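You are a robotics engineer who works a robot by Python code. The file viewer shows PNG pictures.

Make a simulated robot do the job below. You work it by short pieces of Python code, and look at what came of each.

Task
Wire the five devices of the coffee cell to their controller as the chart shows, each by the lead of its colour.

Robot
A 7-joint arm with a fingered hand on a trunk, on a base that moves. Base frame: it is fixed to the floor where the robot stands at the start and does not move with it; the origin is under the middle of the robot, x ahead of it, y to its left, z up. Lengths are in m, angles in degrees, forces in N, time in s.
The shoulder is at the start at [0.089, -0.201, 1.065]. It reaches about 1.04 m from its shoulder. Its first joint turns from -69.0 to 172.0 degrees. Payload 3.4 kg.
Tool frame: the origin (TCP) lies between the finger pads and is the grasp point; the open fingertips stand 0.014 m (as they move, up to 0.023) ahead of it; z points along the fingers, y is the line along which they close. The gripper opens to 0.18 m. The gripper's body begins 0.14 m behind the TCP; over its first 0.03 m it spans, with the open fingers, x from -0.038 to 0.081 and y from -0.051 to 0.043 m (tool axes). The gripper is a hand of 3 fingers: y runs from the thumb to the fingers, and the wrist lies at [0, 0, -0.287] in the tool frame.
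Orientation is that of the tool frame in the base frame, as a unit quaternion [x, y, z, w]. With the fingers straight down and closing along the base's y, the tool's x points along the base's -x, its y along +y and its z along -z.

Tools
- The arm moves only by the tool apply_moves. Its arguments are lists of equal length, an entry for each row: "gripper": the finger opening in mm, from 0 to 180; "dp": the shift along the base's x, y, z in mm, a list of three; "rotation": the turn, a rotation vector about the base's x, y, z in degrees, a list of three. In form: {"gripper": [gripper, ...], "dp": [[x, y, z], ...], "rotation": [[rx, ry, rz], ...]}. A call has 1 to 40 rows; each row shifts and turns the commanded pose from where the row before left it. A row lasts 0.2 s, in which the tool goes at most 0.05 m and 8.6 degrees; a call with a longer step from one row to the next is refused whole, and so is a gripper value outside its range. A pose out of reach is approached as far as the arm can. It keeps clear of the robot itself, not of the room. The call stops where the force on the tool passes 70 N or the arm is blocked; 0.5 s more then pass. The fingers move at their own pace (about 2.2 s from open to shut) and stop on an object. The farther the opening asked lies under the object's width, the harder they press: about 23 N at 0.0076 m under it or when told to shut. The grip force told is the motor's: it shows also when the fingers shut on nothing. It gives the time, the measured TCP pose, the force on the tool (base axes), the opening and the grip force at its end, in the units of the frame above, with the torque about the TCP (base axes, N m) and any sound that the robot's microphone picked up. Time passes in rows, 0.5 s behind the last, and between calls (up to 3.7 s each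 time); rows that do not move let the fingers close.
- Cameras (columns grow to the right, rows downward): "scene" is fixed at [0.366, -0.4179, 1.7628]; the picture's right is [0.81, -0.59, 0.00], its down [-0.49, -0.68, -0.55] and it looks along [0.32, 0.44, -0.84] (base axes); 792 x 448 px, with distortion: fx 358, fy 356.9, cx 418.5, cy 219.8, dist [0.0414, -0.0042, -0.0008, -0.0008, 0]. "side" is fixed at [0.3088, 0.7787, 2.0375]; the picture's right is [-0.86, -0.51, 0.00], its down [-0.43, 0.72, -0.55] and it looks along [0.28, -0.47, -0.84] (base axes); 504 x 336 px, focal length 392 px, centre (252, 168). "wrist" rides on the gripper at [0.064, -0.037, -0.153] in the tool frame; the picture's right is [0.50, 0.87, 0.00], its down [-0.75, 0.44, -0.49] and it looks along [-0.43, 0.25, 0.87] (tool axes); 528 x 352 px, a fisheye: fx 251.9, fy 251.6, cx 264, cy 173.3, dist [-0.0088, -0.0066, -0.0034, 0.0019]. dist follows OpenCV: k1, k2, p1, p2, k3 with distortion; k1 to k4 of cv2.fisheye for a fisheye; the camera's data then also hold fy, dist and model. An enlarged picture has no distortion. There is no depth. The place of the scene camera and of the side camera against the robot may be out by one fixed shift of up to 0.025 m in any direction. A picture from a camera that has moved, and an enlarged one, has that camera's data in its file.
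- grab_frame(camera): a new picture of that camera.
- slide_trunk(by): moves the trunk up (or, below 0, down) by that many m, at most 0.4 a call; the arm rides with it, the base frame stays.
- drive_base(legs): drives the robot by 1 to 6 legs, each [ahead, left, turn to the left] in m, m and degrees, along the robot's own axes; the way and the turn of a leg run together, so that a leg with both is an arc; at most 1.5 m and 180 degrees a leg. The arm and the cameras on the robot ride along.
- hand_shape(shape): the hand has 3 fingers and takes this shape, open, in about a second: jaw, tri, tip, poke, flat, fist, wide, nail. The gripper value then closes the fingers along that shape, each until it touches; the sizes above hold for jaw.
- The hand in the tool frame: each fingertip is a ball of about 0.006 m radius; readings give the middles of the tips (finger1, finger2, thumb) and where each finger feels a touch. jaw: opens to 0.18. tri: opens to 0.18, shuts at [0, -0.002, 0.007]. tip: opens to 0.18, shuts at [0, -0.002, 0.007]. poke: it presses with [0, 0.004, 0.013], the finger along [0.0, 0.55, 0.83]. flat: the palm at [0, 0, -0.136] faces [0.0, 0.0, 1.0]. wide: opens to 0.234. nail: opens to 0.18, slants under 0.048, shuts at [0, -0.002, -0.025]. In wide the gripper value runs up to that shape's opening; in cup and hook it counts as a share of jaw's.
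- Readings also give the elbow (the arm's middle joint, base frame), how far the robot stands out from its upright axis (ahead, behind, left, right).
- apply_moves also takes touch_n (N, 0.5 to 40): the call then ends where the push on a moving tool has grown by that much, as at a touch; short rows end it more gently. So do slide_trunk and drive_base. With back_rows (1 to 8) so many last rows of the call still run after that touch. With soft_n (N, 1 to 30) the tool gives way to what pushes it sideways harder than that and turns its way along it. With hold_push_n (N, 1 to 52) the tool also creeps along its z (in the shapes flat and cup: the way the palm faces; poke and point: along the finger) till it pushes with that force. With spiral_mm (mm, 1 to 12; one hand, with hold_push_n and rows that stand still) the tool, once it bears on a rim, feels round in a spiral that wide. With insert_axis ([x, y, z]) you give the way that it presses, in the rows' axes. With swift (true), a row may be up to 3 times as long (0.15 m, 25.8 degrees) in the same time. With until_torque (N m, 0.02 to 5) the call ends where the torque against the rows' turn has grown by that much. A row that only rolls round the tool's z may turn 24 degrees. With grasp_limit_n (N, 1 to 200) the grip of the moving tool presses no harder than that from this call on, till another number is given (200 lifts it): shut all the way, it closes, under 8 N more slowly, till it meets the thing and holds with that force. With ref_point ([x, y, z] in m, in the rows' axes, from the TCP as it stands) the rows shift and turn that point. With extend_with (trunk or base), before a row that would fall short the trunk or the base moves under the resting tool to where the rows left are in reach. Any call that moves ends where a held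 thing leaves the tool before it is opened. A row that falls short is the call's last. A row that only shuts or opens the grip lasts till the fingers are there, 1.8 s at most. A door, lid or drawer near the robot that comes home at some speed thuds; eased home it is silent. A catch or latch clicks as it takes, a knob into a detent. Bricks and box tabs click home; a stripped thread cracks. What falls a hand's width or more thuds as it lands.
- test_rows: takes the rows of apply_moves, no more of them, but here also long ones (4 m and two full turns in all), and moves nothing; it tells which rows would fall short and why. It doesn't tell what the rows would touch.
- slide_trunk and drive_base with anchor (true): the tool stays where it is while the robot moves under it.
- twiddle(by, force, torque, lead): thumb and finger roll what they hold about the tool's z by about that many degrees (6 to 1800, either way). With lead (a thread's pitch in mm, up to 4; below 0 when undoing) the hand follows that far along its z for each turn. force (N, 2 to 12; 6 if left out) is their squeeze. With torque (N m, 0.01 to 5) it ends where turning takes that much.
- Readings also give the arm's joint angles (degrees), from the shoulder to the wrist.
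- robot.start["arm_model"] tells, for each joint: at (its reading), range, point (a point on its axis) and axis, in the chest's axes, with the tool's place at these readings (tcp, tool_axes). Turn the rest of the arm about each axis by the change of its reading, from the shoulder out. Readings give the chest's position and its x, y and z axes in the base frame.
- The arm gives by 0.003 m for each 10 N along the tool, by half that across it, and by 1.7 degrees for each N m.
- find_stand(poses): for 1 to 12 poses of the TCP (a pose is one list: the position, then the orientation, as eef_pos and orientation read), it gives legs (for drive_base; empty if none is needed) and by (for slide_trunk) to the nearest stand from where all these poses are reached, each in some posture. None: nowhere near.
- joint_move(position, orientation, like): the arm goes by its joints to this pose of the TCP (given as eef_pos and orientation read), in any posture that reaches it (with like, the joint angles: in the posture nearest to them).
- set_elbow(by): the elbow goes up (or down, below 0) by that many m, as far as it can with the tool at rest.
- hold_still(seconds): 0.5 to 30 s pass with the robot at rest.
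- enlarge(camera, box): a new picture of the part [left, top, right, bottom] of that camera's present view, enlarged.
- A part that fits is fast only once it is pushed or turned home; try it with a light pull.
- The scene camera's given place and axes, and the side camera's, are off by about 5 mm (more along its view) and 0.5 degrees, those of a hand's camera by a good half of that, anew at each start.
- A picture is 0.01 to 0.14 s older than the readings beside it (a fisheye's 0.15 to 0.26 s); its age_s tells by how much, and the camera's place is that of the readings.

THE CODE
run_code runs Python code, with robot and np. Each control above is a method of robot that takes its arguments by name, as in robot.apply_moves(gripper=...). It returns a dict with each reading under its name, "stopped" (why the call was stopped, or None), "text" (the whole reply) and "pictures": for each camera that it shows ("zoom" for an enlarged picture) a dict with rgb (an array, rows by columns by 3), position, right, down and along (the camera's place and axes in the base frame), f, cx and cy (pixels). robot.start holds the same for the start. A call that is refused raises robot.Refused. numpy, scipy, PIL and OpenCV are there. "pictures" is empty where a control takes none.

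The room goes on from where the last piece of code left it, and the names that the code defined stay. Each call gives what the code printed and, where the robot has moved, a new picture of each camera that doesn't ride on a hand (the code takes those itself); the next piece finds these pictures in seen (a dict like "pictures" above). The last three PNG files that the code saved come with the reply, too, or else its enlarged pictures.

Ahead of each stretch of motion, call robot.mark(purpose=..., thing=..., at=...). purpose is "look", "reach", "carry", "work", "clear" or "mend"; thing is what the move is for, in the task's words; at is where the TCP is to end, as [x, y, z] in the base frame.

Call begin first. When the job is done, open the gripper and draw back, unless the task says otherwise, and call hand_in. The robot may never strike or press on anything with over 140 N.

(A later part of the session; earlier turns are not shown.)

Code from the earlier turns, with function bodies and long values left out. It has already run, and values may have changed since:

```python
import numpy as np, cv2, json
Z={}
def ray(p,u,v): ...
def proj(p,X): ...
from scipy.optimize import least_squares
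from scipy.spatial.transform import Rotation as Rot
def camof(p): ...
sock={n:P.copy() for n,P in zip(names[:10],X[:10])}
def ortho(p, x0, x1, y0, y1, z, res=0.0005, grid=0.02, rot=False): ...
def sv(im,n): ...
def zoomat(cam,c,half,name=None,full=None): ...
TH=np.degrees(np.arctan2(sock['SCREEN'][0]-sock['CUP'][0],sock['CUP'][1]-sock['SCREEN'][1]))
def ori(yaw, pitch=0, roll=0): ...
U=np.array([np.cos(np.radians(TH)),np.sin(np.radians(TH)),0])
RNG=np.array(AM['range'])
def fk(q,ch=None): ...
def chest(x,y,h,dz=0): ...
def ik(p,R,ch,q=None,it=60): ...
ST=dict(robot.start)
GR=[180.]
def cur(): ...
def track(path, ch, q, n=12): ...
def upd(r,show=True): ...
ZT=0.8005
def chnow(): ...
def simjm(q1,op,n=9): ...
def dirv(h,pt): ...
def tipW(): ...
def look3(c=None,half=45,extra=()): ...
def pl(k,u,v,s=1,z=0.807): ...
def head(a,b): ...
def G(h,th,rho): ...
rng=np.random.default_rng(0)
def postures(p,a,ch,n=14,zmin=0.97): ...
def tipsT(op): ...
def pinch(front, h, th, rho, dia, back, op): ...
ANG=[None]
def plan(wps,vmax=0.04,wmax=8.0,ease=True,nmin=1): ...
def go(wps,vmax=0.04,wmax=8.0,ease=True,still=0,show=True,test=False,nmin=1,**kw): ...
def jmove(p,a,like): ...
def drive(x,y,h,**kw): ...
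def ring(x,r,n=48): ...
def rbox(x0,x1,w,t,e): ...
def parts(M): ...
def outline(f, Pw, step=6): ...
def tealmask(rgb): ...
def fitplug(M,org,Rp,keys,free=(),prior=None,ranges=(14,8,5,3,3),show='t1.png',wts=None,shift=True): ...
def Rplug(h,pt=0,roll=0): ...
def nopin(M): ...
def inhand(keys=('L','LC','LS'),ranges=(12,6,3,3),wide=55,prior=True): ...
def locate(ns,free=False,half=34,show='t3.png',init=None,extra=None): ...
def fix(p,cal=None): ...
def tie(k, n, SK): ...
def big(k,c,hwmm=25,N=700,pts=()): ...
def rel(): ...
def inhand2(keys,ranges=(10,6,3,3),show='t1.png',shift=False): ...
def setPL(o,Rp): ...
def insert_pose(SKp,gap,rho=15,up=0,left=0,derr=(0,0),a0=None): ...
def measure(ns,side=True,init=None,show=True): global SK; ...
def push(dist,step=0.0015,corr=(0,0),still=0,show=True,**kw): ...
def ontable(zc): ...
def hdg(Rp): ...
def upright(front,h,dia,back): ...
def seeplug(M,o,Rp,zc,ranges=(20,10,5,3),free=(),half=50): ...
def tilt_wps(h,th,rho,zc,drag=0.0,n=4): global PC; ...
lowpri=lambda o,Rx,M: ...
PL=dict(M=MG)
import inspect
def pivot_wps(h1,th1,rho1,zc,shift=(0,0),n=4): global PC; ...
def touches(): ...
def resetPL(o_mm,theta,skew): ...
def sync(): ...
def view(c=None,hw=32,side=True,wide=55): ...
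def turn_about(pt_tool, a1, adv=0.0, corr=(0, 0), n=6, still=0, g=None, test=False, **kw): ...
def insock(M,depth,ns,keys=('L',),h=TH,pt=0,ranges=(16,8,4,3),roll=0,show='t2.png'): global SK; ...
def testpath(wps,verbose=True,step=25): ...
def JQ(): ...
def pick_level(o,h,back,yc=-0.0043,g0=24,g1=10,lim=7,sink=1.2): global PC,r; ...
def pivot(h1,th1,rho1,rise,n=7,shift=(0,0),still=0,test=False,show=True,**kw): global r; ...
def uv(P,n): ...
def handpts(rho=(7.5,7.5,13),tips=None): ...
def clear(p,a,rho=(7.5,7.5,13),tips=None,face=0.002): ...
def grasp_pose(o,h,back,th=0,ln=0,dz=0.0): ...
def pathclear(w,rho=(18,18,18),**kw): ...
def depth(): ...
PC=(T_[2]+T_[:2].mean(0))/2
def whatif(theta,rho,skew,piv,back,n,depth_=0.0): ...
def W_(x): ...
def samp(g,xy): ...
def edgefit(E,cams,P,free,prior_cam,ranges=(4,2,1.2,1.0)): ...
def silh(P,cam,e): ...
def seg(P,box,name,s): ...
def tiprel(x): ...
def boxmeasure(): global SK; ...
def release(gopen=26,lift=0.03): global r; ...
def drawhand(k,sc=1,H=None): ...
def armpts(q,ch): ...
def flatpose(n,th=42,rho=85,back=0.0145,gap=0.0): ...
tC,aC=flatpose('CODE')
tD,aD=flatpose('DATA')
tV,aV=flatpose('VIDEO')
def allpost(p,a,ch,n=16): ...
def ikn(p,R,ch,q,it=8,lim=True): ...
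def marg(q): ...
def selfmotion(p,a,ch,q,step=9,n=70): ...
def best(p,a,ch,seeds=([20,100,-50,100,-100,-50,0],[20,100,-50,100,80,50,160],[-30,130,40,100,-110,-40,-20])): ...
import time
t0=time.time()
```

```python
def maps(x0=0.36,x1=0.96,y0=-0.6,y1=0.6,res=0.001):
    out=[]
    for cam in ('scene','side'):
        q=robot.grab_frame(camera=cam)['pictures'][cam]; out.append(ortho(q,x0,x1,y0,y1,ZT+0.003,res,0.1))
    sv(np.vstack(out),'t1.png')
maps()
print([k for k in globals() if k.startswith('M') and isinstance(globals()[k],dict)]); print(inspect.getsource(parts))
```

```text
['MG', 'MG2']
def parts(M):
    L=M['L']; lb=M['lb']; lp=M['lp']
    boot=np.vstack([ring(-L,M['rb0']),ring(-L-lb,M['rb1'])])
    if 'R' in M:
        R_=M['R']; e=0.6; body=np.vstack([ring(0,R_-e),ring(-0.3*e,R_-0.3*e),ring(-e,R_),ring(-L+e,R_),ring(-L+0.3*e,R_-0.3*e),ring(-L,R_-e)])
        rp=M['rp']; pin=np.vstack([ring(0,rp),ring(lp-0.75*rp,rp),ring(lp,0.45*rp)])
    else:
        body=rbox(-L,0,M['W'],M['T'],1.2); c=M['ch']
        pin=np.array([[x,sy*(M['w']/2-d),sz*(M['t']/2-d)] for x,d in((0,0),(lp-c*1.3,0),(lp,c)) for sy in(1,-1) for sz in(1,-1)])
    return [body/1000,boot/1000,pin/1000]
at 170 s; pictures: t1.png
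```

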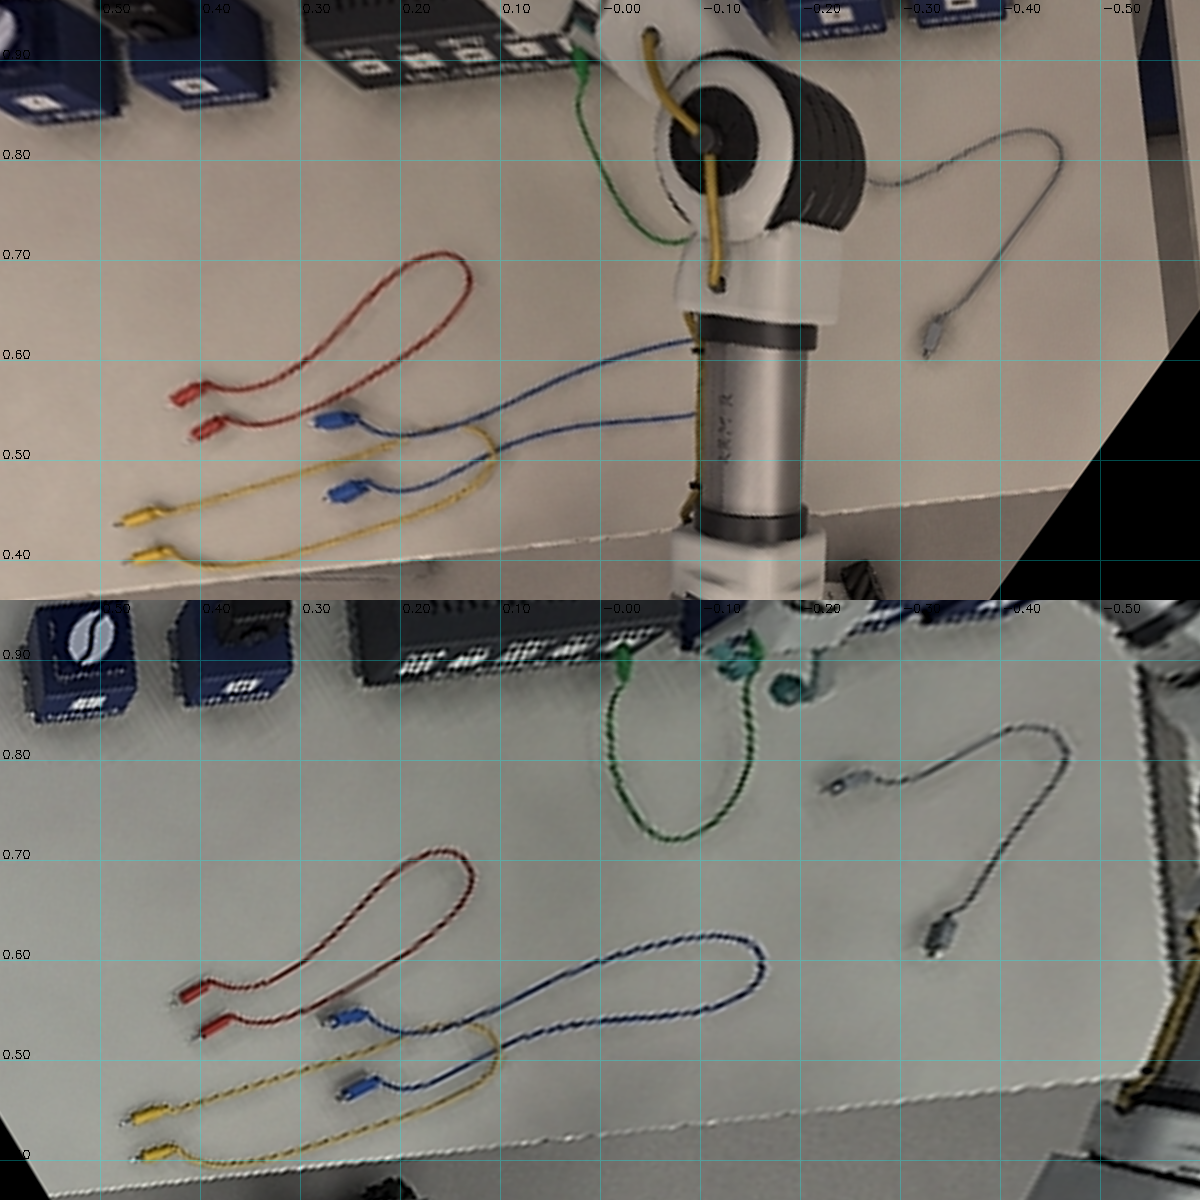

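```python
MY=dict(L=27.5,lb=9,lp=10,W=19,T=10.5,w=12,t=4.5,ch=1.2,rb0=3.8,rb1=2.7)
def onedge(M,sig=0.03): return lambda o_,Rx,Mx:[(min((o_+Rx.apply(P))[:,2].min() for P in parts(Mx))-ZT)/0.0004,Rx.apply([1,0,0])[2]/sig,Rx.apply([0,0,1])[2]/sig]
c=np.array([0.775,-0.235,0.81]); Z['L']=zoomat('wrist',c,30); Z['LS']=zoomat('side',c,14)
f1=pl('L',255,280,1,ZT+0.0095+0.004); print(f1)
o1,R1,MY=fitplug(MY,np.array([0.772,-0.222,0.81]),Rplug(108,0,90),['L','LS'],prior=onedge(MY),ranges=(40,24,12,6,3),shift=True)
```

```text
[ 0.7744 -0.2305  0.814 ]
front [ 0.7724 -0.2262  0.8107] heading 113.0 pitch -3.0 width axis rise 51.9 pts [72, 25] med res 0.28 offs mm [[-3.0, 2.0]] {}
at 170 s; pictures: t1.png
```

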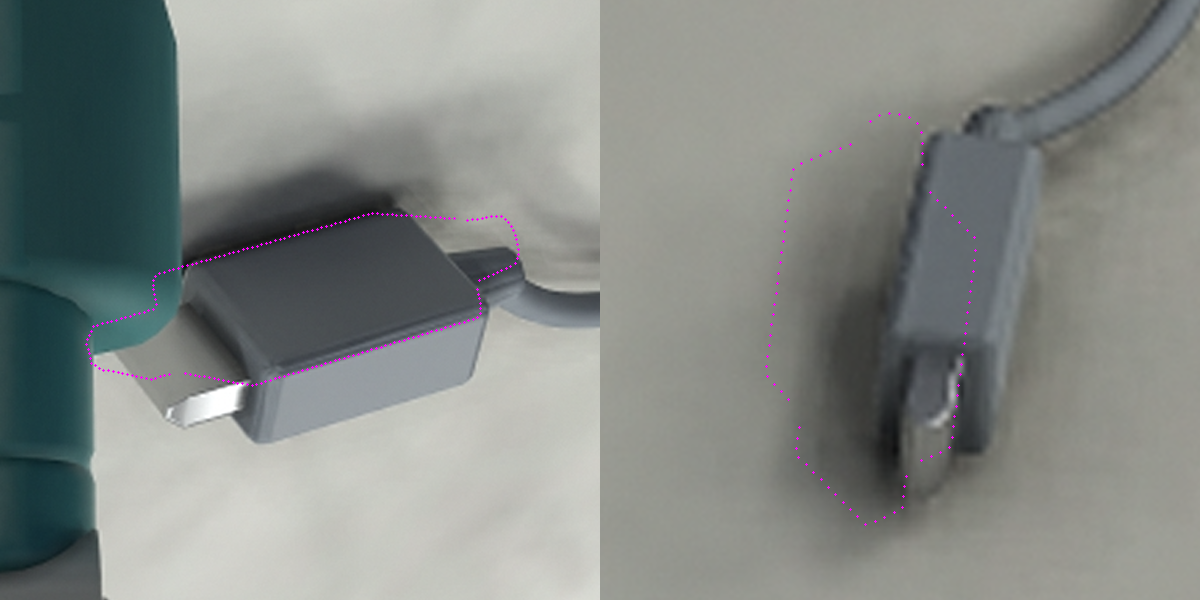

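```python
def fitpts(M,pts,o,Rp,free=(),prior=None):
    # pts: (key,u,v,(fx,fy,fz)): corner of the body in units of (L,W/2,T/2), 0.4 mm inside for the bevel
    def res(x):
        Mx=dict(M); Mx.update({a:M[a]+v for a,v in zip(free,x[6:])}); ox=o+x[:3]/1000; Rx=Rp*Rot.from_rotvec(x[3:6]/30); out=[]
        for k,u,v,c in pts:
            P=c(Mx) if callable(c) else np.array([c[0]*Mx['L']-0.4*(1+2*c[0]),c[1]*(Mx['W']/2-0.4),c[2]*(Mx['T']/2-0.4)])
            X=ox+Rx.apply(P/1000); p0,d=ray(fix(Z[k]),u,v); e=(X-p0)-d*((X-p0)@d); out+=list(e*1000/(0.4 if camof(Z[k])=='wrist' else 1.5))
        return np.r_[out,x[6:]/1.5,prior(ox,Rx,Mx) if prior else []]
    s=least_squares(res,np.zeros(6+len(free))); x=s.x; Mx=dict(M); Mx.update({a:round(float(M[a]+v),2) for a,v in zip(free,x[6:])}); print('res',np.abs(s.fun).max().round(1),{a:Mx[a] for a in free})
    return o+x[:3]/1000,Rp*Rot.from_rotvec(x[3:6]/30),Mx
pts=[('L',268,323,(0,1,-1)),('L',275,282,(0,1,1)),('L',410,237,(-1,1,1)),('L',400,285,(-1,1,-1)),('L',352,176,(-1,-1,1)),('L',222,211,(0,-1,1))]
o1,R1,MY=fitpts(MY,pts,np.array([0.772,-0.23,0.81]),Rplug(108,0,90),free=('L','W','T'),prior=onedge(MY))
o1,R1,MY=fitplug(MY,o1,R1,['L','LS'],prior=onedge(MY),ranges=(7,4,3),shift=True,free=('L','W','T','w','t','lp'))
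```

```text
res 0.9 {'L': 26.82, 'W': 18.24, 'T': 10.63}
front [ 0.7725 -0.2313  0.81  ] heading 109.0 pitch 0.4 width axis rise 89.4 pts [58, 20] med res 0.24 offs mm [[-0.2, -0.3]] {'L': np.float64(26.42), 'W': np.float64(18.51), 'T': np.float64(9.69), 'w': np.float64(12.13), 't': np.float64(3.06), 'lp': np.float64(9.9)}
at 170 s; pictures: t1.png
```

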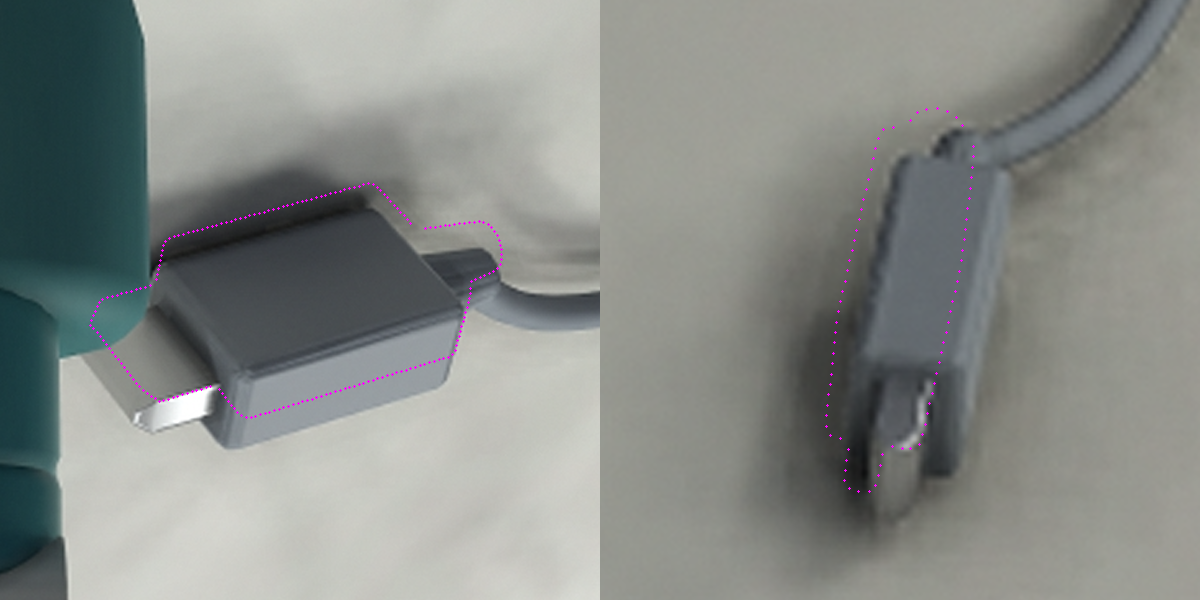

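```python
MY=dict(L=27.5,lb=9,lp=10,W=19,T=10.5,w=12,t=4.5,ch=1.2,rb0=3.8,rb1=2.7)
Z['L']=zoomat('wrist',np.array([0.77,-0.235,0.81]),30)
o1,R1,MY=fitpts(MY,pts,np.array([0.772,-0.23,0.81]),Rplug(108,0,90),free=('L','W','T'),prior=onedge(MY))
o1,R1,MY=fitplug(MY,o1,R1,['L','LS'],prior=onedge(MY),ranges=(5,3,3),shift=True,free=('L','W','T','w','t','lp'))
```

```text
res 0.9 {'L': 27.02, 'W': 18.34, 'T': 10.69}
front [ 0.7684 -0.2321  0.8096] heading 110.3 pitch -1.0 width axis rise 88.5 pts [113, 55] med res 0.32 offs mm [[-0.5, 0.1]] {'L': np.float64(27.32), 'W': np.float64(17.98), 'T': np.float64(10.91), 'w': np.float64(12.18), 't': np.float64(3.14), 'lp': np.float64(9.55)}
at 170 s; pictures: t1.png
```

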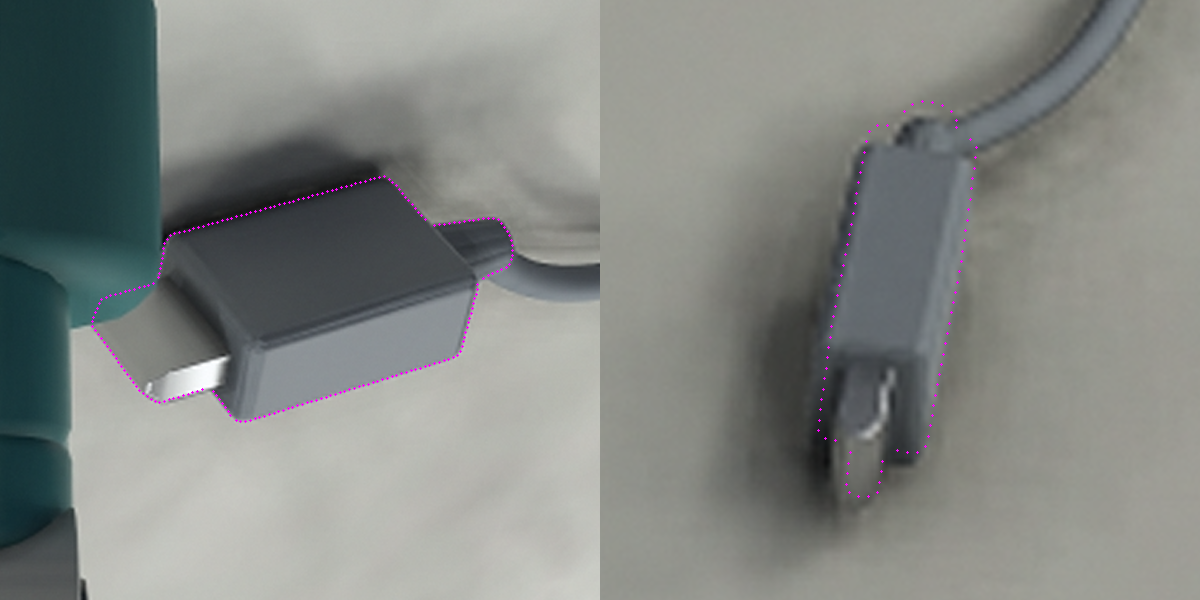

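```python
MY.update(L=28.,W=18.,T=11.,w=12.,t=4.5,lp=9.5)
h1=470.3; t,a=grasp_pose(o1,h1,0.0145,0,0,0.0); p,R=cur(); print(ANG[0],t)
w=[(p+np.array([-0.03,-0.015,0.02]),G(368,6,-18),24),(t+[0.004,0.008,0.055],G(h1-12,0,0),24),(t+[0,0,0.024],a,24)]
testpath([(x[0],x[1]) for x in w]+[(t,a),(t,G(h1,46,-5)),(t+[0,0,0.06],G(h1,46,-5))])
for x in track([(p,ANG[0])]+[(x[0],x[1]) for x in w]+[(t,a),(t,G(h1,46,-5))],chnow(),JQ()): print(x)
print(pathclear(w))
```

```text
[172.3308  -7.868   28.    ] [ 0.7774 -0.2443  0.815 ]
[0, 1, 1, 1, 1, 2, 3, 4, 4, 5]
would fall short: row 8, 9, 10 (row 8: joint 1, 7 at its end (1 is at the shoulder); short by 0.001 m and 7.0 degrees; another posture of the arm reaches the last pose; with extend_with the robot looks for a place from which the rows are in reach)
fingertips at the last pose, as now bent (base frame): [[0.779, -0.225, 0.882], [0.789, -0.245, 0.859], [0.758, -0.244, 0.868]]
(array([-37., 138.,  42.,  83., -76.,  85., -48.]), 1, np.float64(0.0), array([ 0.59, -0.33,  1.25]))
(array([ -23.,  115.,   30.,   90.,  -70.,   82., -153.]), 12, np.float64(0.0), array([ 0.52, -0.47,  1.2 ]))
(array([ -25.,  113.,   29.,   92.,  -72.,   79., -165.]), 7, np.float64(0.0), array([ 0.51, -0.48,  1.19]))
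(array([ -27.,  113.,   28.,   92.,  -73.,   76., -164.]), 7, np.float64(0.0), array([ 0.52, -0.48,  1.18]))
(array([ -66.,   98.,   63.,   71.,  -36.,   82., -172.]), 0, np.float64(0.155), array([ 0.49, -0.52,  1.07]))
{'table': 36.1}
at 170 s; pictures: scene, side
```

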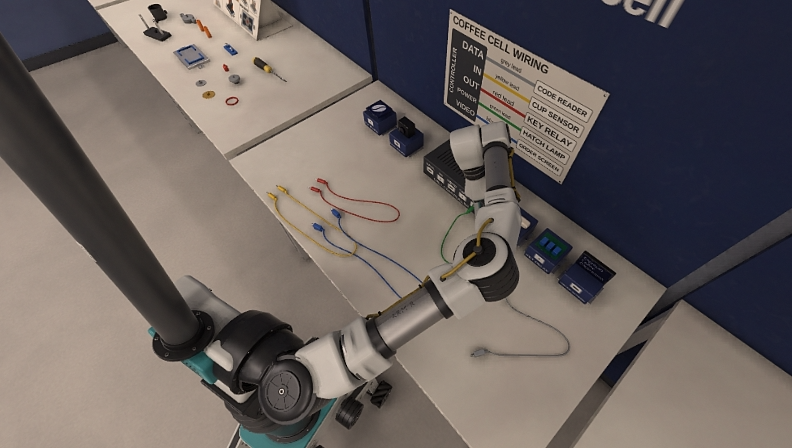

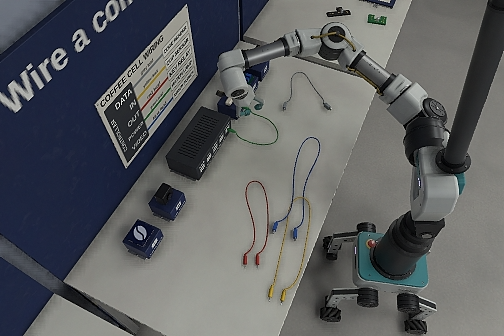

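```python
W2=[(x[0],x[1]) for x in w]+[(t,a),(t,G(450,14,-2)),(t,G(410,46,-5)),(np.array([0.72,-0.17,0.87]),G(385,44,10))]
testpath(W2)
tr=track([(p,ANG[0])]+W2,chnow(),JQ())
for x in tr: print(x)
for st in ((0.10,0.20,15,0.2),(0.12,0.25,10,0.2),(0.12,0.27,22.8,0.2),(0.10,0.33,22.8,0.2),(0.10,0.33,22.8,0.1)):
    print(st)
    for n,(t_,a_) in dict(CODE=(tC,aC),DATA=(tD,aD)).items():
        o=selfmotion(t_,a_,chest(*st),np.array([40,60,-70,90,-120,-40,10.]),step=18,n=8)
        print('  ',n,[(x[0].round(0).astype(int).tolist(),round(float(x[2]),2),round(float(x[3]),3)) for x in o if x[1]>12 and x[2]>1.0 and x[3]>0.05 and x[0][5]<0][::2])
```

```text
[0, 1, 1, 1, 1, 2, 3, 4, 5, 5, 6]
every row is in reach
fingertips at the last pose, as now bent (base frame): [[0.738, -0.171, 0.874], [0.716, -0.177, 0.852], [0.716, -0.149, 0.868]]
(array([-37., 138.,  42.,  83., -76.,  85., -48.]), 1, np.float64(0.0), array([ 0.59, -0.33,  1.25]))
(array([ -23.,  115.,   30.,   90.,  -70.,   82., -153.]), 12, np.float64(0.0), array([ 0.52, -0.47,  1.2 ]))
(array([ -25.,  113.,   29.,   92.,  -72.,   79., -165.]), 7, np.float64(0.0), array([ 0.51, -0.48,  1.19]))
(array([ -27.,  113.,   28.,   92.,  -73.,   76., -164.]), 7, np.float64(0.0), array([ 0.52, -0.48,  1.18]))
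(array([ -20.,  102.,   25.,   92.,  -69.,   72., -153.]), 8, np.float64(0.0), array([ 0.48, -0.52,  1.13]))
(array([ -17.,   58.,   43.,  112.,  -94.,   65., -122.]), 22, np.float64(0.0), array([ 0.33, -0.54,  0.9 ]))
(array([ -16.,   65.,   46.,  132., -107.,   71.,  -63.]), 12, np.float64(0.0), array([ 0.36, -0.55,  0.94]))
(0.1, 0.2, 15, 0.2)
   CODE [([61, 39, -85, 71, -120, -27, 0], 1.05, 0.059), ([73, 37, -109, 70, -100, -38, -6], 1.09, 0.052), ([86, 31, -134, 70, -82, -51, -7], 1.14, 0.051)]
   DATA [([64, 54, -91, 71, -133, -38, 20], 1.11, 0.081), ([78, 51, -116, 69, -115, -47, 13], 1.14, 0.073)]
(0.12, 0.25, 10, 0.2)
   CODE [([52, 40, -69, 77, -147, -19, 18], 1.03, 0.079), ([69, 39, -99, 73, -113, -33, -1], 1.08, 0.058), ([81, 35, -124, 72, -95, -45, -5], 1.12, 0.053)]
   DATA [([66, 54, -93, 71, -138, -40, 24], 1.11, 0.086), ([80, 50, -118, 68, -119, -49, 16], 1.14, 0.077)]
(0.12, 0.27, 22.8, 0.2)
   CODE [([53, 57, -82, 81, -116, -34, -2], 1.09, 0.057), ([69, 55, -108, 80, -101, -44, -7], 1.12, 0.051), ([33, 53, -49, 84, -145, -22, 15], 1.04, 0.076)]
   DATA [([55, 69, -88, 74, -129, -48, 19], 1.14, 0.08), ([73, 67, -115, 73, -117, -55, 14], 1.16, 0.075), ([37, 68, -62, 76, -143, -42, 26], 1.12, 0.087)]
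(0.1, 0.33, 22.8, 0.2)
   CODE [([56, 61, -86, 78, -123, -38, 8], 1.11, 0.068), ([72, 59, -112, 76, -108, -47, 3], 1.14, 0.062), ([40, 60, -61, 80, -140, -31, 17], 1.08, 0.079)]
   DATA [([56, 70, -89, 66, -135, -54, 28], 1.15, 0.089), ([73, 68, -117, 64, -121, -60, 23], 1.17, 0.084), ([38, 70, -62, 68, -148, -49, 34], 1.13, 0.095)]
(0.1, 0.33, 22.8, 0.1)
   CODE [([61, 71, -83, 92, -119, -29, 8], 1.06, 0.067), ([81, 70, -109, 91, -108, -36, 2], 1.09, 0.061), ([43, 69, -58, 94, -134, -22, 17], 1.03, 0.078)]
   DATA [([62, 82, -86, 82, -138, -44, 32], 1.11, 0.094), ([85, 81, -113, 82, -132, -47, 29], 1.13, 0.09), ([39, 82, -60, 83, -145, -41, 36], 1.1, 0.097)]
at 170 s; pictures: scene, side
```

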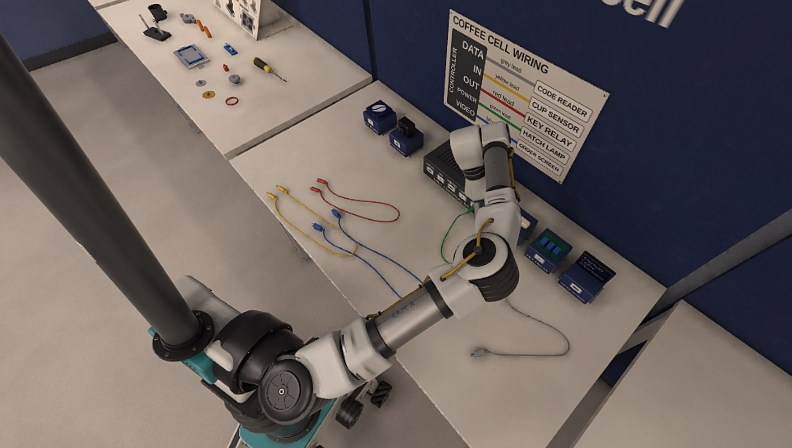

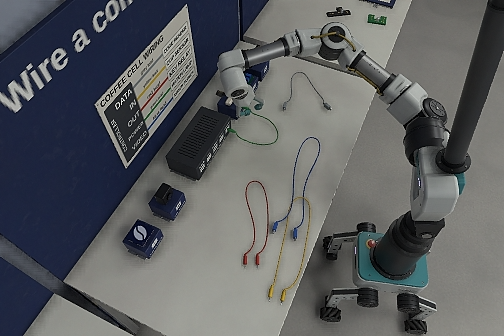

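```python
def simjm(q1,n=9,qn=None,ch=None):
    qn=JQ() if qn is None else qn; ch=chnow() if ch is None else ch
    for t_ in np.linspace(0,1,n):
        q=qn*(1-t_)+np.array(q1)*t_; pp,Rt,J,pts=fk(q,ch); H=handpts()[:,:3]@Rt.T+pp; A=armpts(q,ch)
        print('  ',pp.round(3),'z-axis',Rt[:,2].round(2),'elbow',pts[3].round(2),'A',A['A'].round(2),'B',A['B'].round(2),'lowest',round(H[:,2].min()-0.008,3))
robot.mark(purpose="reach",thing="grey lead's plug",at=t.tolist())
r=go(w,still=3,grasp_limit_n=8)
sync(); PL['M']=MY
Z['L']=zoomat('wrist',o1-R1.apply([0.012,0,0]),50)
o1,R1,_=fitplug(MY,o1,R1,['L'],prior=onedge(MY),ranges=(14,8,4,3)); setPL(o1,R1)
```

```text
stopped: None | ypr [-69.6  -0.2   0. ]
clock: 174.0
eef_pos: [0.7759, -0.2434, 0.8384]
ft_force: [-0.4, 0.8, 0.8]
mean force: [-0.26, -0.08, 0.11]
moment: [0.02, -0.02, 0.01]
opening: 0.0252
grasp_force: 0.1
fingertips: [[0.0159, 0.0085, 0.0071], [-0.0167, 0.0093, 0.0074], [0.0001, -0.0187, 0.0071]]
joint angles: [-44.1, 105.6, 60.6, 93.0, -81.9, 91.2, -160.9]
elbow: [0.5176, -0.4922, 1.1172]
robot x, y, heading: [0.1073, -0.0529, 22.8]
sync: moved [ 2.2 -0.  -1. ] deg 0.24
front [ 0.7696 -0.2299  0.8096] heading 109.7 pitch -1.5 width axis rise 87.5 pts [108] med res 0.38 offs mm [] {}
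tool: front [15.4198 -3.2394 27.858 ] theta 1.8 skew 0.7 | tips behind front [ 0.  32.6 16.2] tips above axis [20.8 19.4 20.3]
at 174 s; pictures: scene, side, t1.png
```

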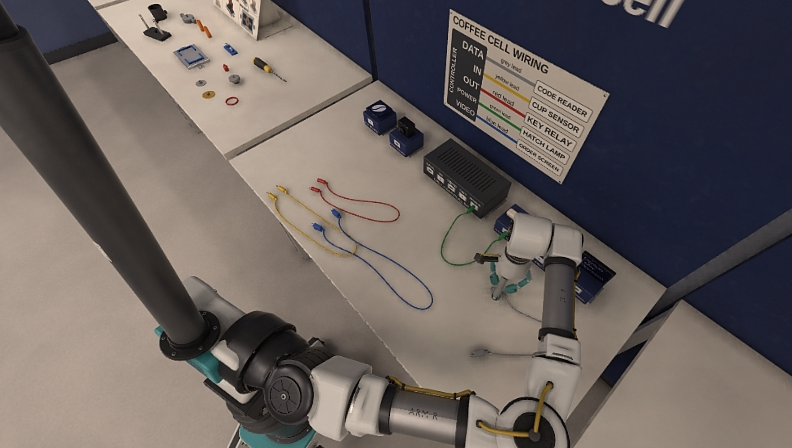

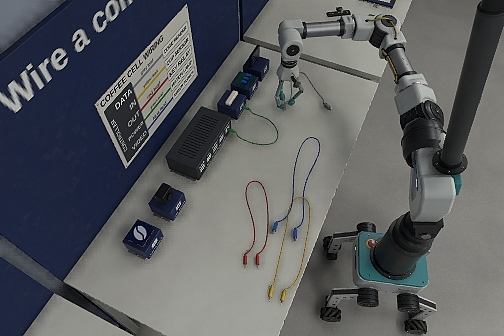

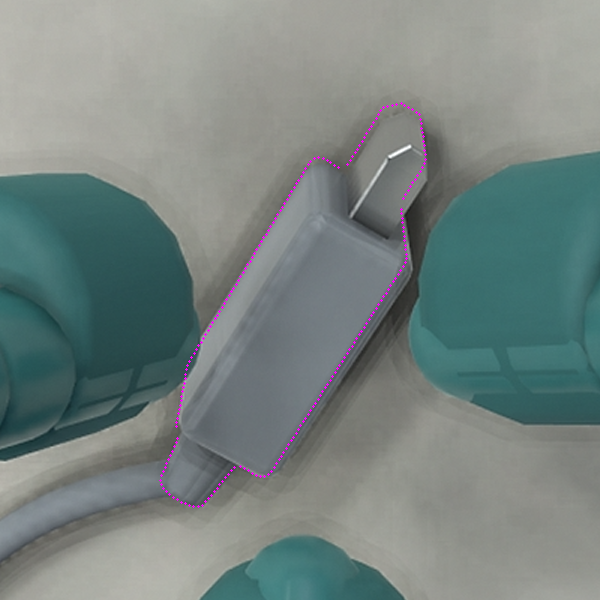

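```python
def wire(k,M,o,Rp,c=None,hw=28,N=900,pts=(),gain=True):
    f=fix(Z[k]); c=o-Rp.apply([0.010,0,0]) if c is None else c; cen=proj(f,c)[0]; s=N/(2*hw/1000*f['f']/((c-f['position'])@f['along'])); A_=np.array([[s,0,N/2-cen[0]*s],[0,s,N/2-cen[1]*s]])
    im=cv2.warpAffine(Z[k]['rgb'],A_,(N,N),flags=cv2.INTER_CUBIC)
    if gain: im=cv2.normalize(im,None,0,255,cv2.NORM_MINMAX)
    WA[k]=A_
    if M is None: return im
    L,W,T,w_,t_,lp,ch=[M[a] for a in ('L','W','T','w','t','lp','ch')]
    rect=lambda x,a,b:np.array([[x,a,b],[x,a,-b],[x,-a,-b],[x,-a,b]])
    for rings in ([rect(0,W/2,T/2),rect(-L,W/2,T/2)],[rect(0,w_/2,t_/2),rect(lp-1.3*ch,w_/2,t_/2),rect(lp,w_/2-ch,t_/2-ch)]):
        E_=[(r_[i],r_[(i+1)%4]) for r_ in rings for i in range(4)]+[(r0[i],r1[i]) for r0,r1 in zip(rings[:-1],rings[1:]) for i in range(4)]
        for a,b in E_:
            n=max(2,int(np.linalg.norm(a-b)/0.9)); u=proj(f,o+Rp.apply(np.linspace(a,b,n)/1000))
            for x in u: x=A_@np.r_[x,1]; cv2.circle(im,(int(round(x[0])),int(round(x[1]))),1,(255,0,255),-1)
    for P in pts: u=A_@np.r_[proj(f,P)[0],1]; cv2.drawMarker(im,(int(round(u[0])),int(round(u[1]))),(255,255,0),cv2.MARKER_CROSS,11,1)
    return im
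WA={}
def unw(k,u,v): A_=WA[k]; return (k,(u-A_[0,2])/A_[0,0],(v-A_[1,2])/A_[1,1])
Z['L']=zoomat('wrist',o1-R1.apply([0.010,0,0]),44)
sv(wire('L',None,o1,R1),'t1.png'); sv(wire('L',MY,o1,R1),'t2.png')
```

```text
at 174 s; pictures: t1.png, t2.png
```

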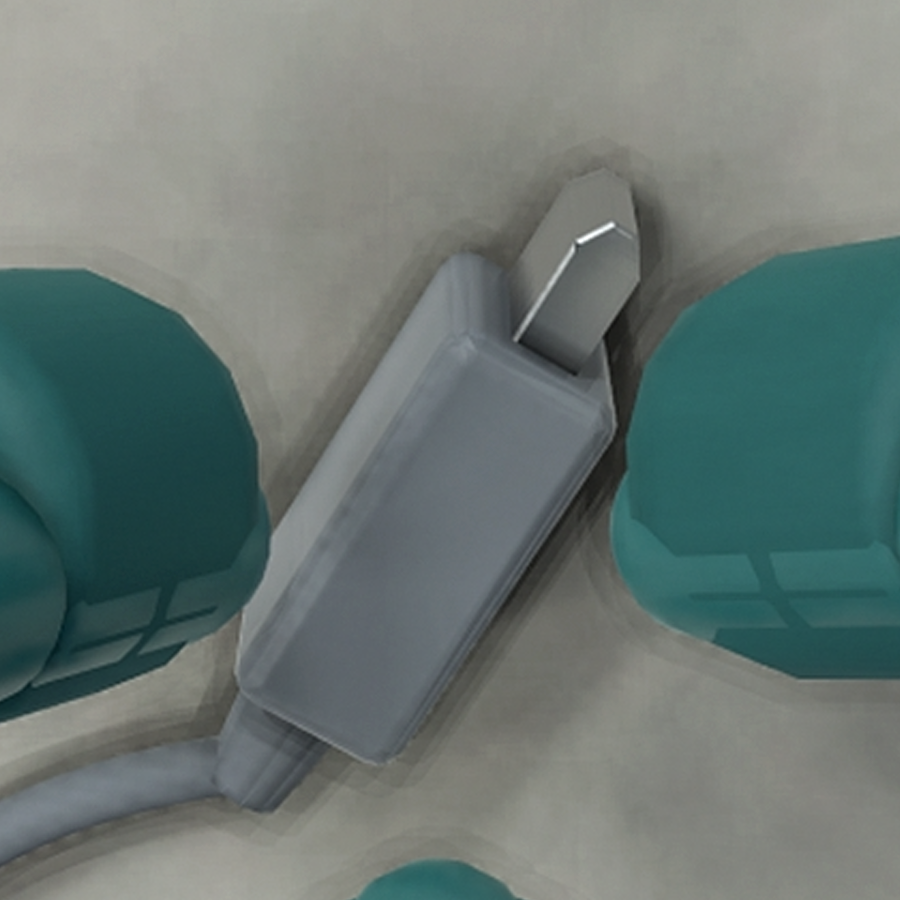

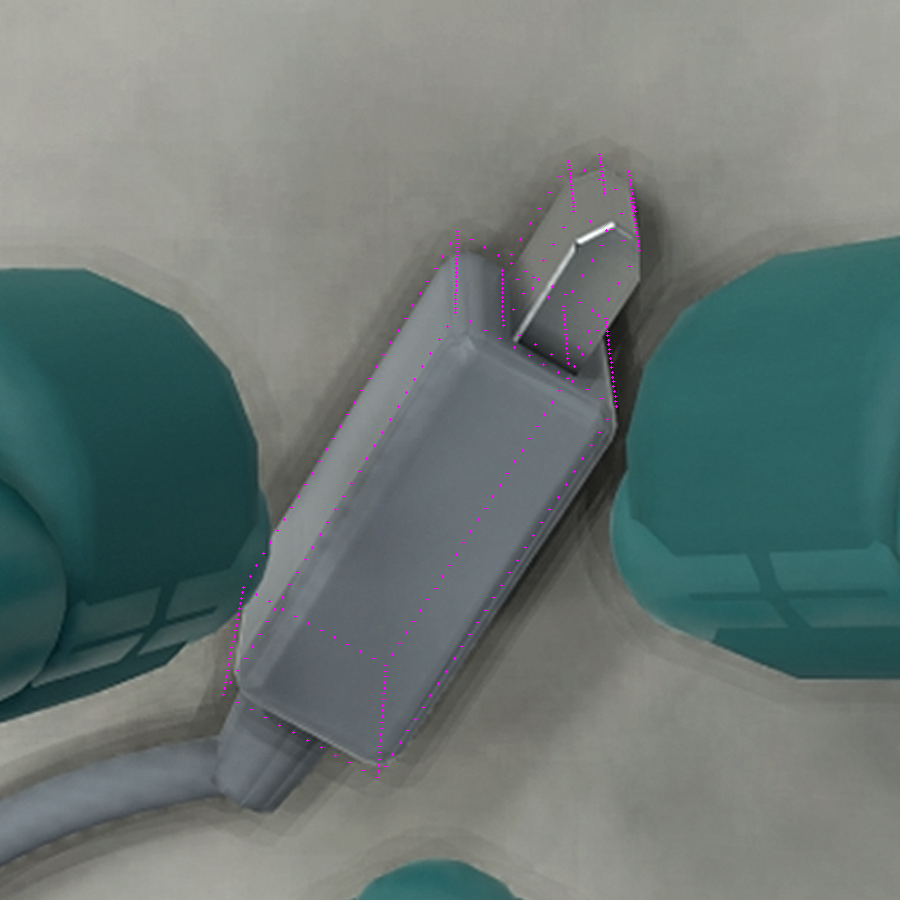

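```python
_parts=parts
def parts(M):
    if 'R' in M or 'cl' not in M: return _parts(M)
    L=M['L']; boot=np.vstack([ring(-L,M['rb0']),ring(-L-M['lb'],M['rb1'])]); body=rbox(-L,0,M['W'],M['T'],M['rr'])
    pin=np.array([[x,sy*(M['w']/2-a),sz*(M['t']/2-b)] for x,a,b in((0,0,0),(M['lp']-M['cl'],0,0),(M['lp'],M['cw'],M['ch'])) for sy in(1,-1) for sz in(1,-1)])
    return [body/1000,boot/1000,pin/1000]
def BL(k,sy,sz): return lambda M:np.array([(0,M['lp']-M['cl'],M['lp'])[k],sy*(M['w']/2-(k==2)*M['cw']),sz*(M['t']/2-(k==2)*M['ch'])])
MY.update(cl=2.0,cw=1.2,ch=1.4,rr=1.6)
bp=[(*unw('L',516,342),BL(0,1,-1)),(*unw('L',577,374),BL(0,1,1)),(*unw('L',577,243),BL(1,1,-1)),(*unw('L',640,277),BL(1,1,1)),(*unw('L',612,224),BL(2,1,-1)),(*unw('L',635,237),BL(2,1,1)),(*unw('L',572,180),BL(1,-1,-1)),(*unw('L',605,169),BL(2,-1,-1)),(*unw('L',628,180),BL(2,-1,1))]
for it in range(2):
    ob,Rb,MY=fitpts(MY,bp,o1,R1,free=('w','t','lp','cl','cw','ch'),prior=lambda o_,Rx,Mx:list(onedge(MY,0.005)(o_,Rx,Mx))+[(Rx*R1.inv()).as_rotvec()[2]/0.01])
    print(ob)
    o1,R1,MY=fitplug(MY,ob,Rb,['L'],prior=lambda o_,Rx,Mx:list(onedge(MY,0.005)(o_,Rx,Mx))+list((o_-ob)[:2]/0.0002),ranges=(8,4,3),free=('L','W','T','rr','lb'))
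setPL(o1,R1); PL['M']=MY; print(MY)
```

```text
res 0.4 {'w': 12.34, 't': 4.2, 'lp': 8.85, 'cl': 1.85, 'cw': 0.65, 'ch': 1.31}
[ 0.7705 -0.2299  0.8095]
front [ 0.7704 -0.2299  0.8094] heading 108.9 pitch -0.0 width axis rise 90.0 pts [143] med res 0.12 offs mm [] {'L': np.float64(28.4), 'W': np.float64(17.82), 'T': np.float64(12.14), 'rr': np.float64(2.35), 'lb': np.float64(8.79)}
res 0.4 {'w': 12.52, 't': 4.17, 'lp': 8.78, 'cl': 1.83, 'cw': 0.63, 'ch': 1.3}
[ 0.7704 -0.2299  0.8094]
front [ 0.7704 -0.2298  0.8094] heading 108.9 pitch -0.0 width axis rise 90.0 pts [143] med res 0.14 offs mm [] {'L': np.float64(28.49), 'W': np.float64(17.84), 'T': np.float64(12.19), 'rr': np.float64(2.47), 'lb': np.float64(8.72)}
tool: front [15.2431 -2.4734 28.0192] theta 0.4 skew 1.5 | tips behind front [-0.8 31.8 15.7] tips above axis [20.9 20.4 20.8]
{'L': np.float64(28.49), 'lb': np.float64(8.72), 'lp': 8.78, 'W': np.float64(17.84), 'T': np.float64(12.19), 'w': 12.52, 't': 4.17, 'ch': 1.3, 'rb0': 3.8, 'rb1': 2.7, 'cl': 1.83, 'cw': 0.63, 'rr': np.float64(2.47)}
at 174 s; pictures: t1.png
```

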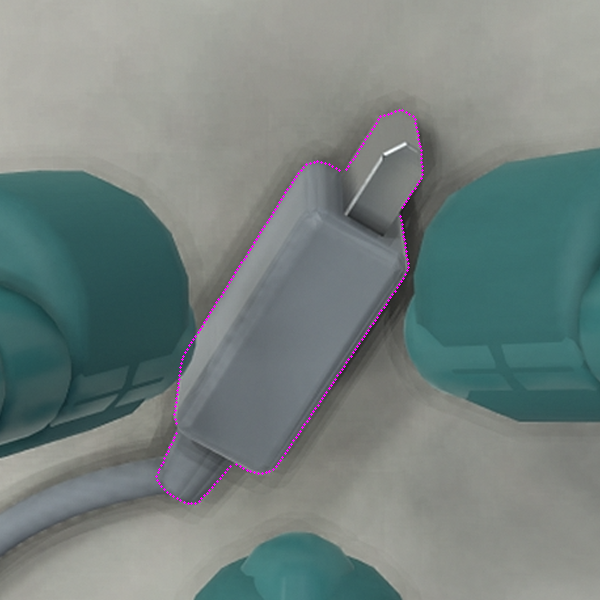

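```python
MY.update(L=28.1,T=12.05,W=18.,lp=8.8,w=12.4,t=4.15,rr=2.3,lb=8.8)
def pick(o,h,back,ln=0,g0=24,g1=9,lim=8,sink=1.2,via=0.008):
    global r,PC
    t,a=grasp_pose(o,h,back,0,ln,0.0)
    r=go([(t+[0,0,via],a,g0),(t-[0,0,0.004],a,g0)],vmax=0.005,touch_n=2.5,ease=False,show=False)
    r=robot.apply_moves(gripper=list(np.linspace(g0,g1,4)[1:])+[g1]*4,dp=[[0,0,0]]*2+[[0,0,-sink/2]]*2+[[0,0,0]]*3,rotation=[[0,0,0]]*7,grasp_limit_n=lim); GR[0]=g1; upd(r); depth()
    T_=np.array(ST['fingertips']); PC=(T_[2]+T_[:2].mean(0))/2
pick(o1,468.9,0.0148,ln=-2,via=0.016)
sync(); Z['L']=zoomat('wrist',o1-R1.apply([0.012,0,0]),46)
o1,R1,_=fitplug(MY,o1,R1,['L'],prior=onedge(MY,0.08),ranges=(14,8,4,3)); setPL(o1,R1)
```

```text
stopped: stopped in row 6: the force on the tool changed by as much as was asked; the commanded pose now lies on the row's line, as far along as the tool got | ypr [-71.3   0.3   1.9]
clock: 176.0
eef_pos: [0.7778, -0.2421, 0.8142]
ft_force: [0.2, -0.9, 0.1]
moment: [-0.01, -0.03, 0.01]
opening: 0.0264
grasp_force: 0.1
fingertips: [[0.0159, 0.0085, 0.0071], [-0.0167, 0.0093, 0.0074], [-0.0002, -0.0189, 0.0075]]
joint angles: [-44.9, 104.6, 59.0, 95.3, -83.9, 87.3, -158.1]
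elbow: [0.5149, -0.498, 1.111]
robot x, y, heading: [0.1072, -0.0529, 22.8]
stopped: None | ypr [-71.3   0.4   2. ]
clock: 178.3
eef_pos: [0.7781, -0.2407, 0.8142]
ft_force: [0.9, 0.1, 2.6]
mean force: [1.07, -0.62, 2.7]
moment: [0.0, 0.04, 0.02]
opening: 0.0162
grasp_force: 7.5
fingertips: [[0.0059, 0.0058, 0.0051], [-0.0058, 0.0049, 0.0049], [-0.0001, -0.0139, 0.0061]]
touch: [[0.0054, 0.002, 0.0058], [-0.0057, 0.0019, 0.0068], [-0.0001, -0.0101, 0.0059]]
joint angles: [-45.0, 104.7, 58.9, 95.3, -83.9, 87.0, -158.0]
elbow: [0.5162, -0.4944, 1.111]
robot x, y, heading: [0.1073, -0.0529, 22.8]
touch below tip centre [0.7, 1.9, -0.2] mean 0.55
sync: moved [ 0.6 -0.8 -0.4] deg 0.38
front [ 0.7692 -0.2301  0.8095] heading 108.5 pitch -1.0 width axis rise 88.2 pts [75] med res 0.36 offs mm [] {}
tool: front [13.8574 -5.453   4.0753] theta 0.9 skew 0.4 | tips behind front [ 7.9 19.6 14. ] tips above axis [-1.1 -1.1 -2.2]
at 178 s; pictures: scene, side, t1.png
```

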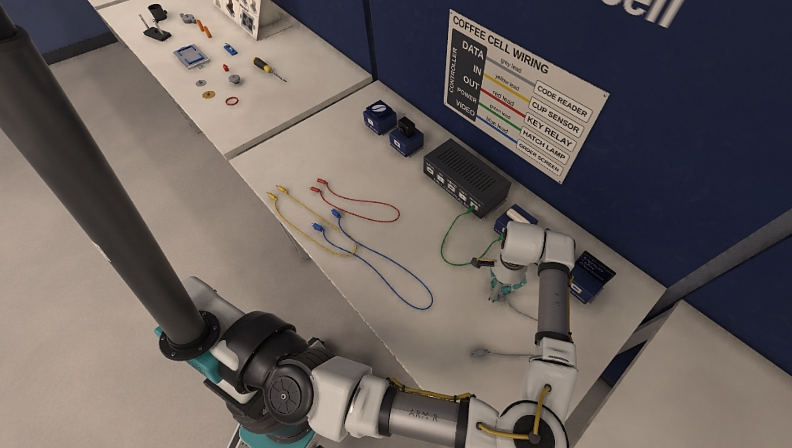

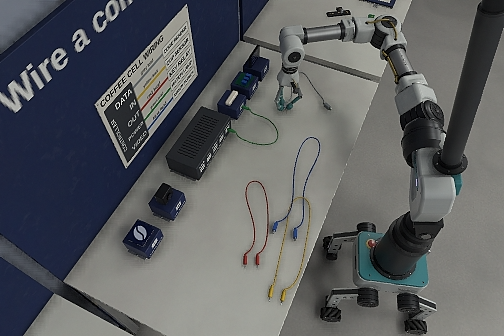

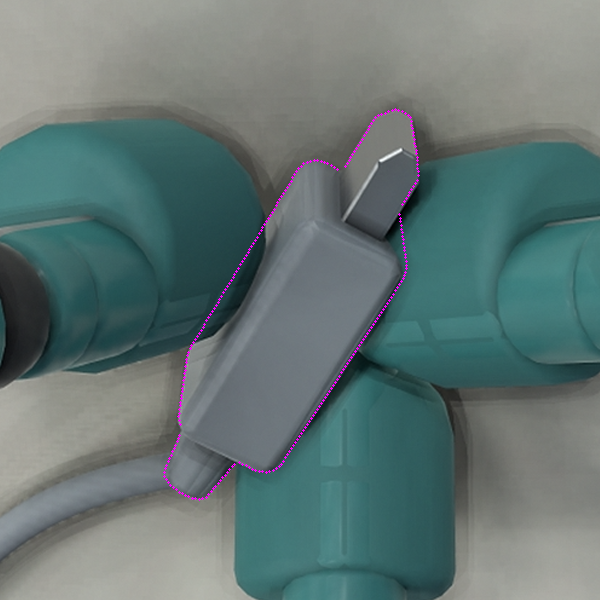

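```python
def pivot2(h1,th1,rho1,rise,n=12,shift=(0,0),still=0,test=False,show=True,hp=1.0,**kw):
    # as pivot, the lean and the rise coming early, the heading as t**hp
    global r
    a0=np.array(ANG[0],float); a1=np.array(G(h1,th1,rho1),float); rows=dict(gripper=[],dp=[],rotation=[]); T=np.linspace(0,1,n+1); T=0.6*T+0.4*(1-np.cos(np.pi*T))/2
    an=lambda t_:a0+(a1-a0)*np.array([t_**hp,t_,t_]); off=lambda t_:np.r_[np.array(shift)*t_,rise*np.sin(t_*1.2)/np.sin(1.2)]
    for t0,t1 in zip(T[:-1],T[1:]):
        Ra,Rb=ori(*an(t0)),ori(*an(t1))
        rows['dp'].append(((Ra.apply(PC)-Rb.apply(PC)+off(t1)-off(t0))*1000).tolist()); rows['rotation'].append(np.degrees((Rb*Ra.inv()).as_rotvec()).tolist()); rows['gripper'].append(GR[0])
    for i in range(still): rows['dp'].append([0,0,0]); rows['rotation'].append([0,0,0]); rows['gripper'].append(GR[0])
    if test: t_=robot.test_rows(**rows)['text']; print(t_.split('\n')[0]); return 'every row' in t_
    r=robot.apply_moves(**rows,**kw); upd(r,show); ANG[0]=a1
def flatR(theta,roll=0,skew=0):
    # plug in the tool frame: x ahead, y (width) toward the palm, z (thickness) toward the fingers
    return Rot.from_euler('y',-theta,degrees=True)*Rot.from_euler('z',skew,degrees=True)*Rot.from_euler('x',-90+roll,degrees=True)
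print((cur()[1]*flatR(0)).as_matrix().round(2),R1.as_matrix().round(2))
robot.mark(purpose="carry",thing="grey lead's plug to CODE READER",at=(tC-0.03*U).tolist())
if pivot2(385,50,-12,0.0034,n=15,shift=(-0.02,0.01),test=True):
    pivot2(385,50,-12,0.0034,n=15,shift=(-0.02,0.01),still=2); depth()
    sync(); p,R=cur(); Rt=flatR(43); ot=np.array([0,-0.0048,0.0055])+Rt.apply([0.014,0.0015,0])
    setPL(p+R.apply(ot),R*Rt); Z['L']=zoomat('wrist',p+R.apply(PC),46); Z['LS']=zoomat('side',p+R.apply(PC),18)
    sv(np.hstack([wire(k,MY,p+R.apply(ot),R*Rt,N=700) for k in ('L','LS')]),'t1.png')
```

```text
[[-0.32 -0.03  0.95]
 [ 0.95 -0.01  0.32]
 [-0.    1.    0.03]] [[-0.32 -0.03  0.95]
 [ 0.95  0.01  0.32]
 [-0.02  1.    0.03]]
every row is in reach
stopped: None | ypr [-155.1  -49.4   11.6]
clock: 181.8
eef_pos: [0.7523, -0.2391, 0.8176]
ft_force: [1.1, -0.9, 3.5]
mean force: [1.19, -1.04, 4.06]
moment: [0.0, 0.01, 0.0]
opening: 0.0175
grasp_force: 8.2
fingertips: [[0.0087, 0.0041, 0.0059], [-0.0045, 0.006, 0.0049], [-0.0001, -0.0139, 0.0061]]
touch: [[0.0085, -0.0002, 0.005], [-0.0039, 0.0033, 0.0052], [0.0011, -0.0098, 0.0064]]
joint angles: [-41.2, 65.8, 59.8, 137.0, -127.5, 59.7, -66.4]
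elbow: [0.3144, -0.5742, 0.9695]
robot x, y, heading: [0.1072, -0.0529, 22.8]
touch below tip centre [-0.9, 0.3, 0.3] mean -0.0
sync: moved [-0.5 -0.1  0. ] deg 0.23
tool: front [11.2619 -4.8    13.9509] theta 43.0 skew 0.0 | tips behind front [ 7.4 17.7 13.7] tips above axis [ 4.1 -4.1 -2. ]
at 182 s; pictures: scene, side, t1.png
```

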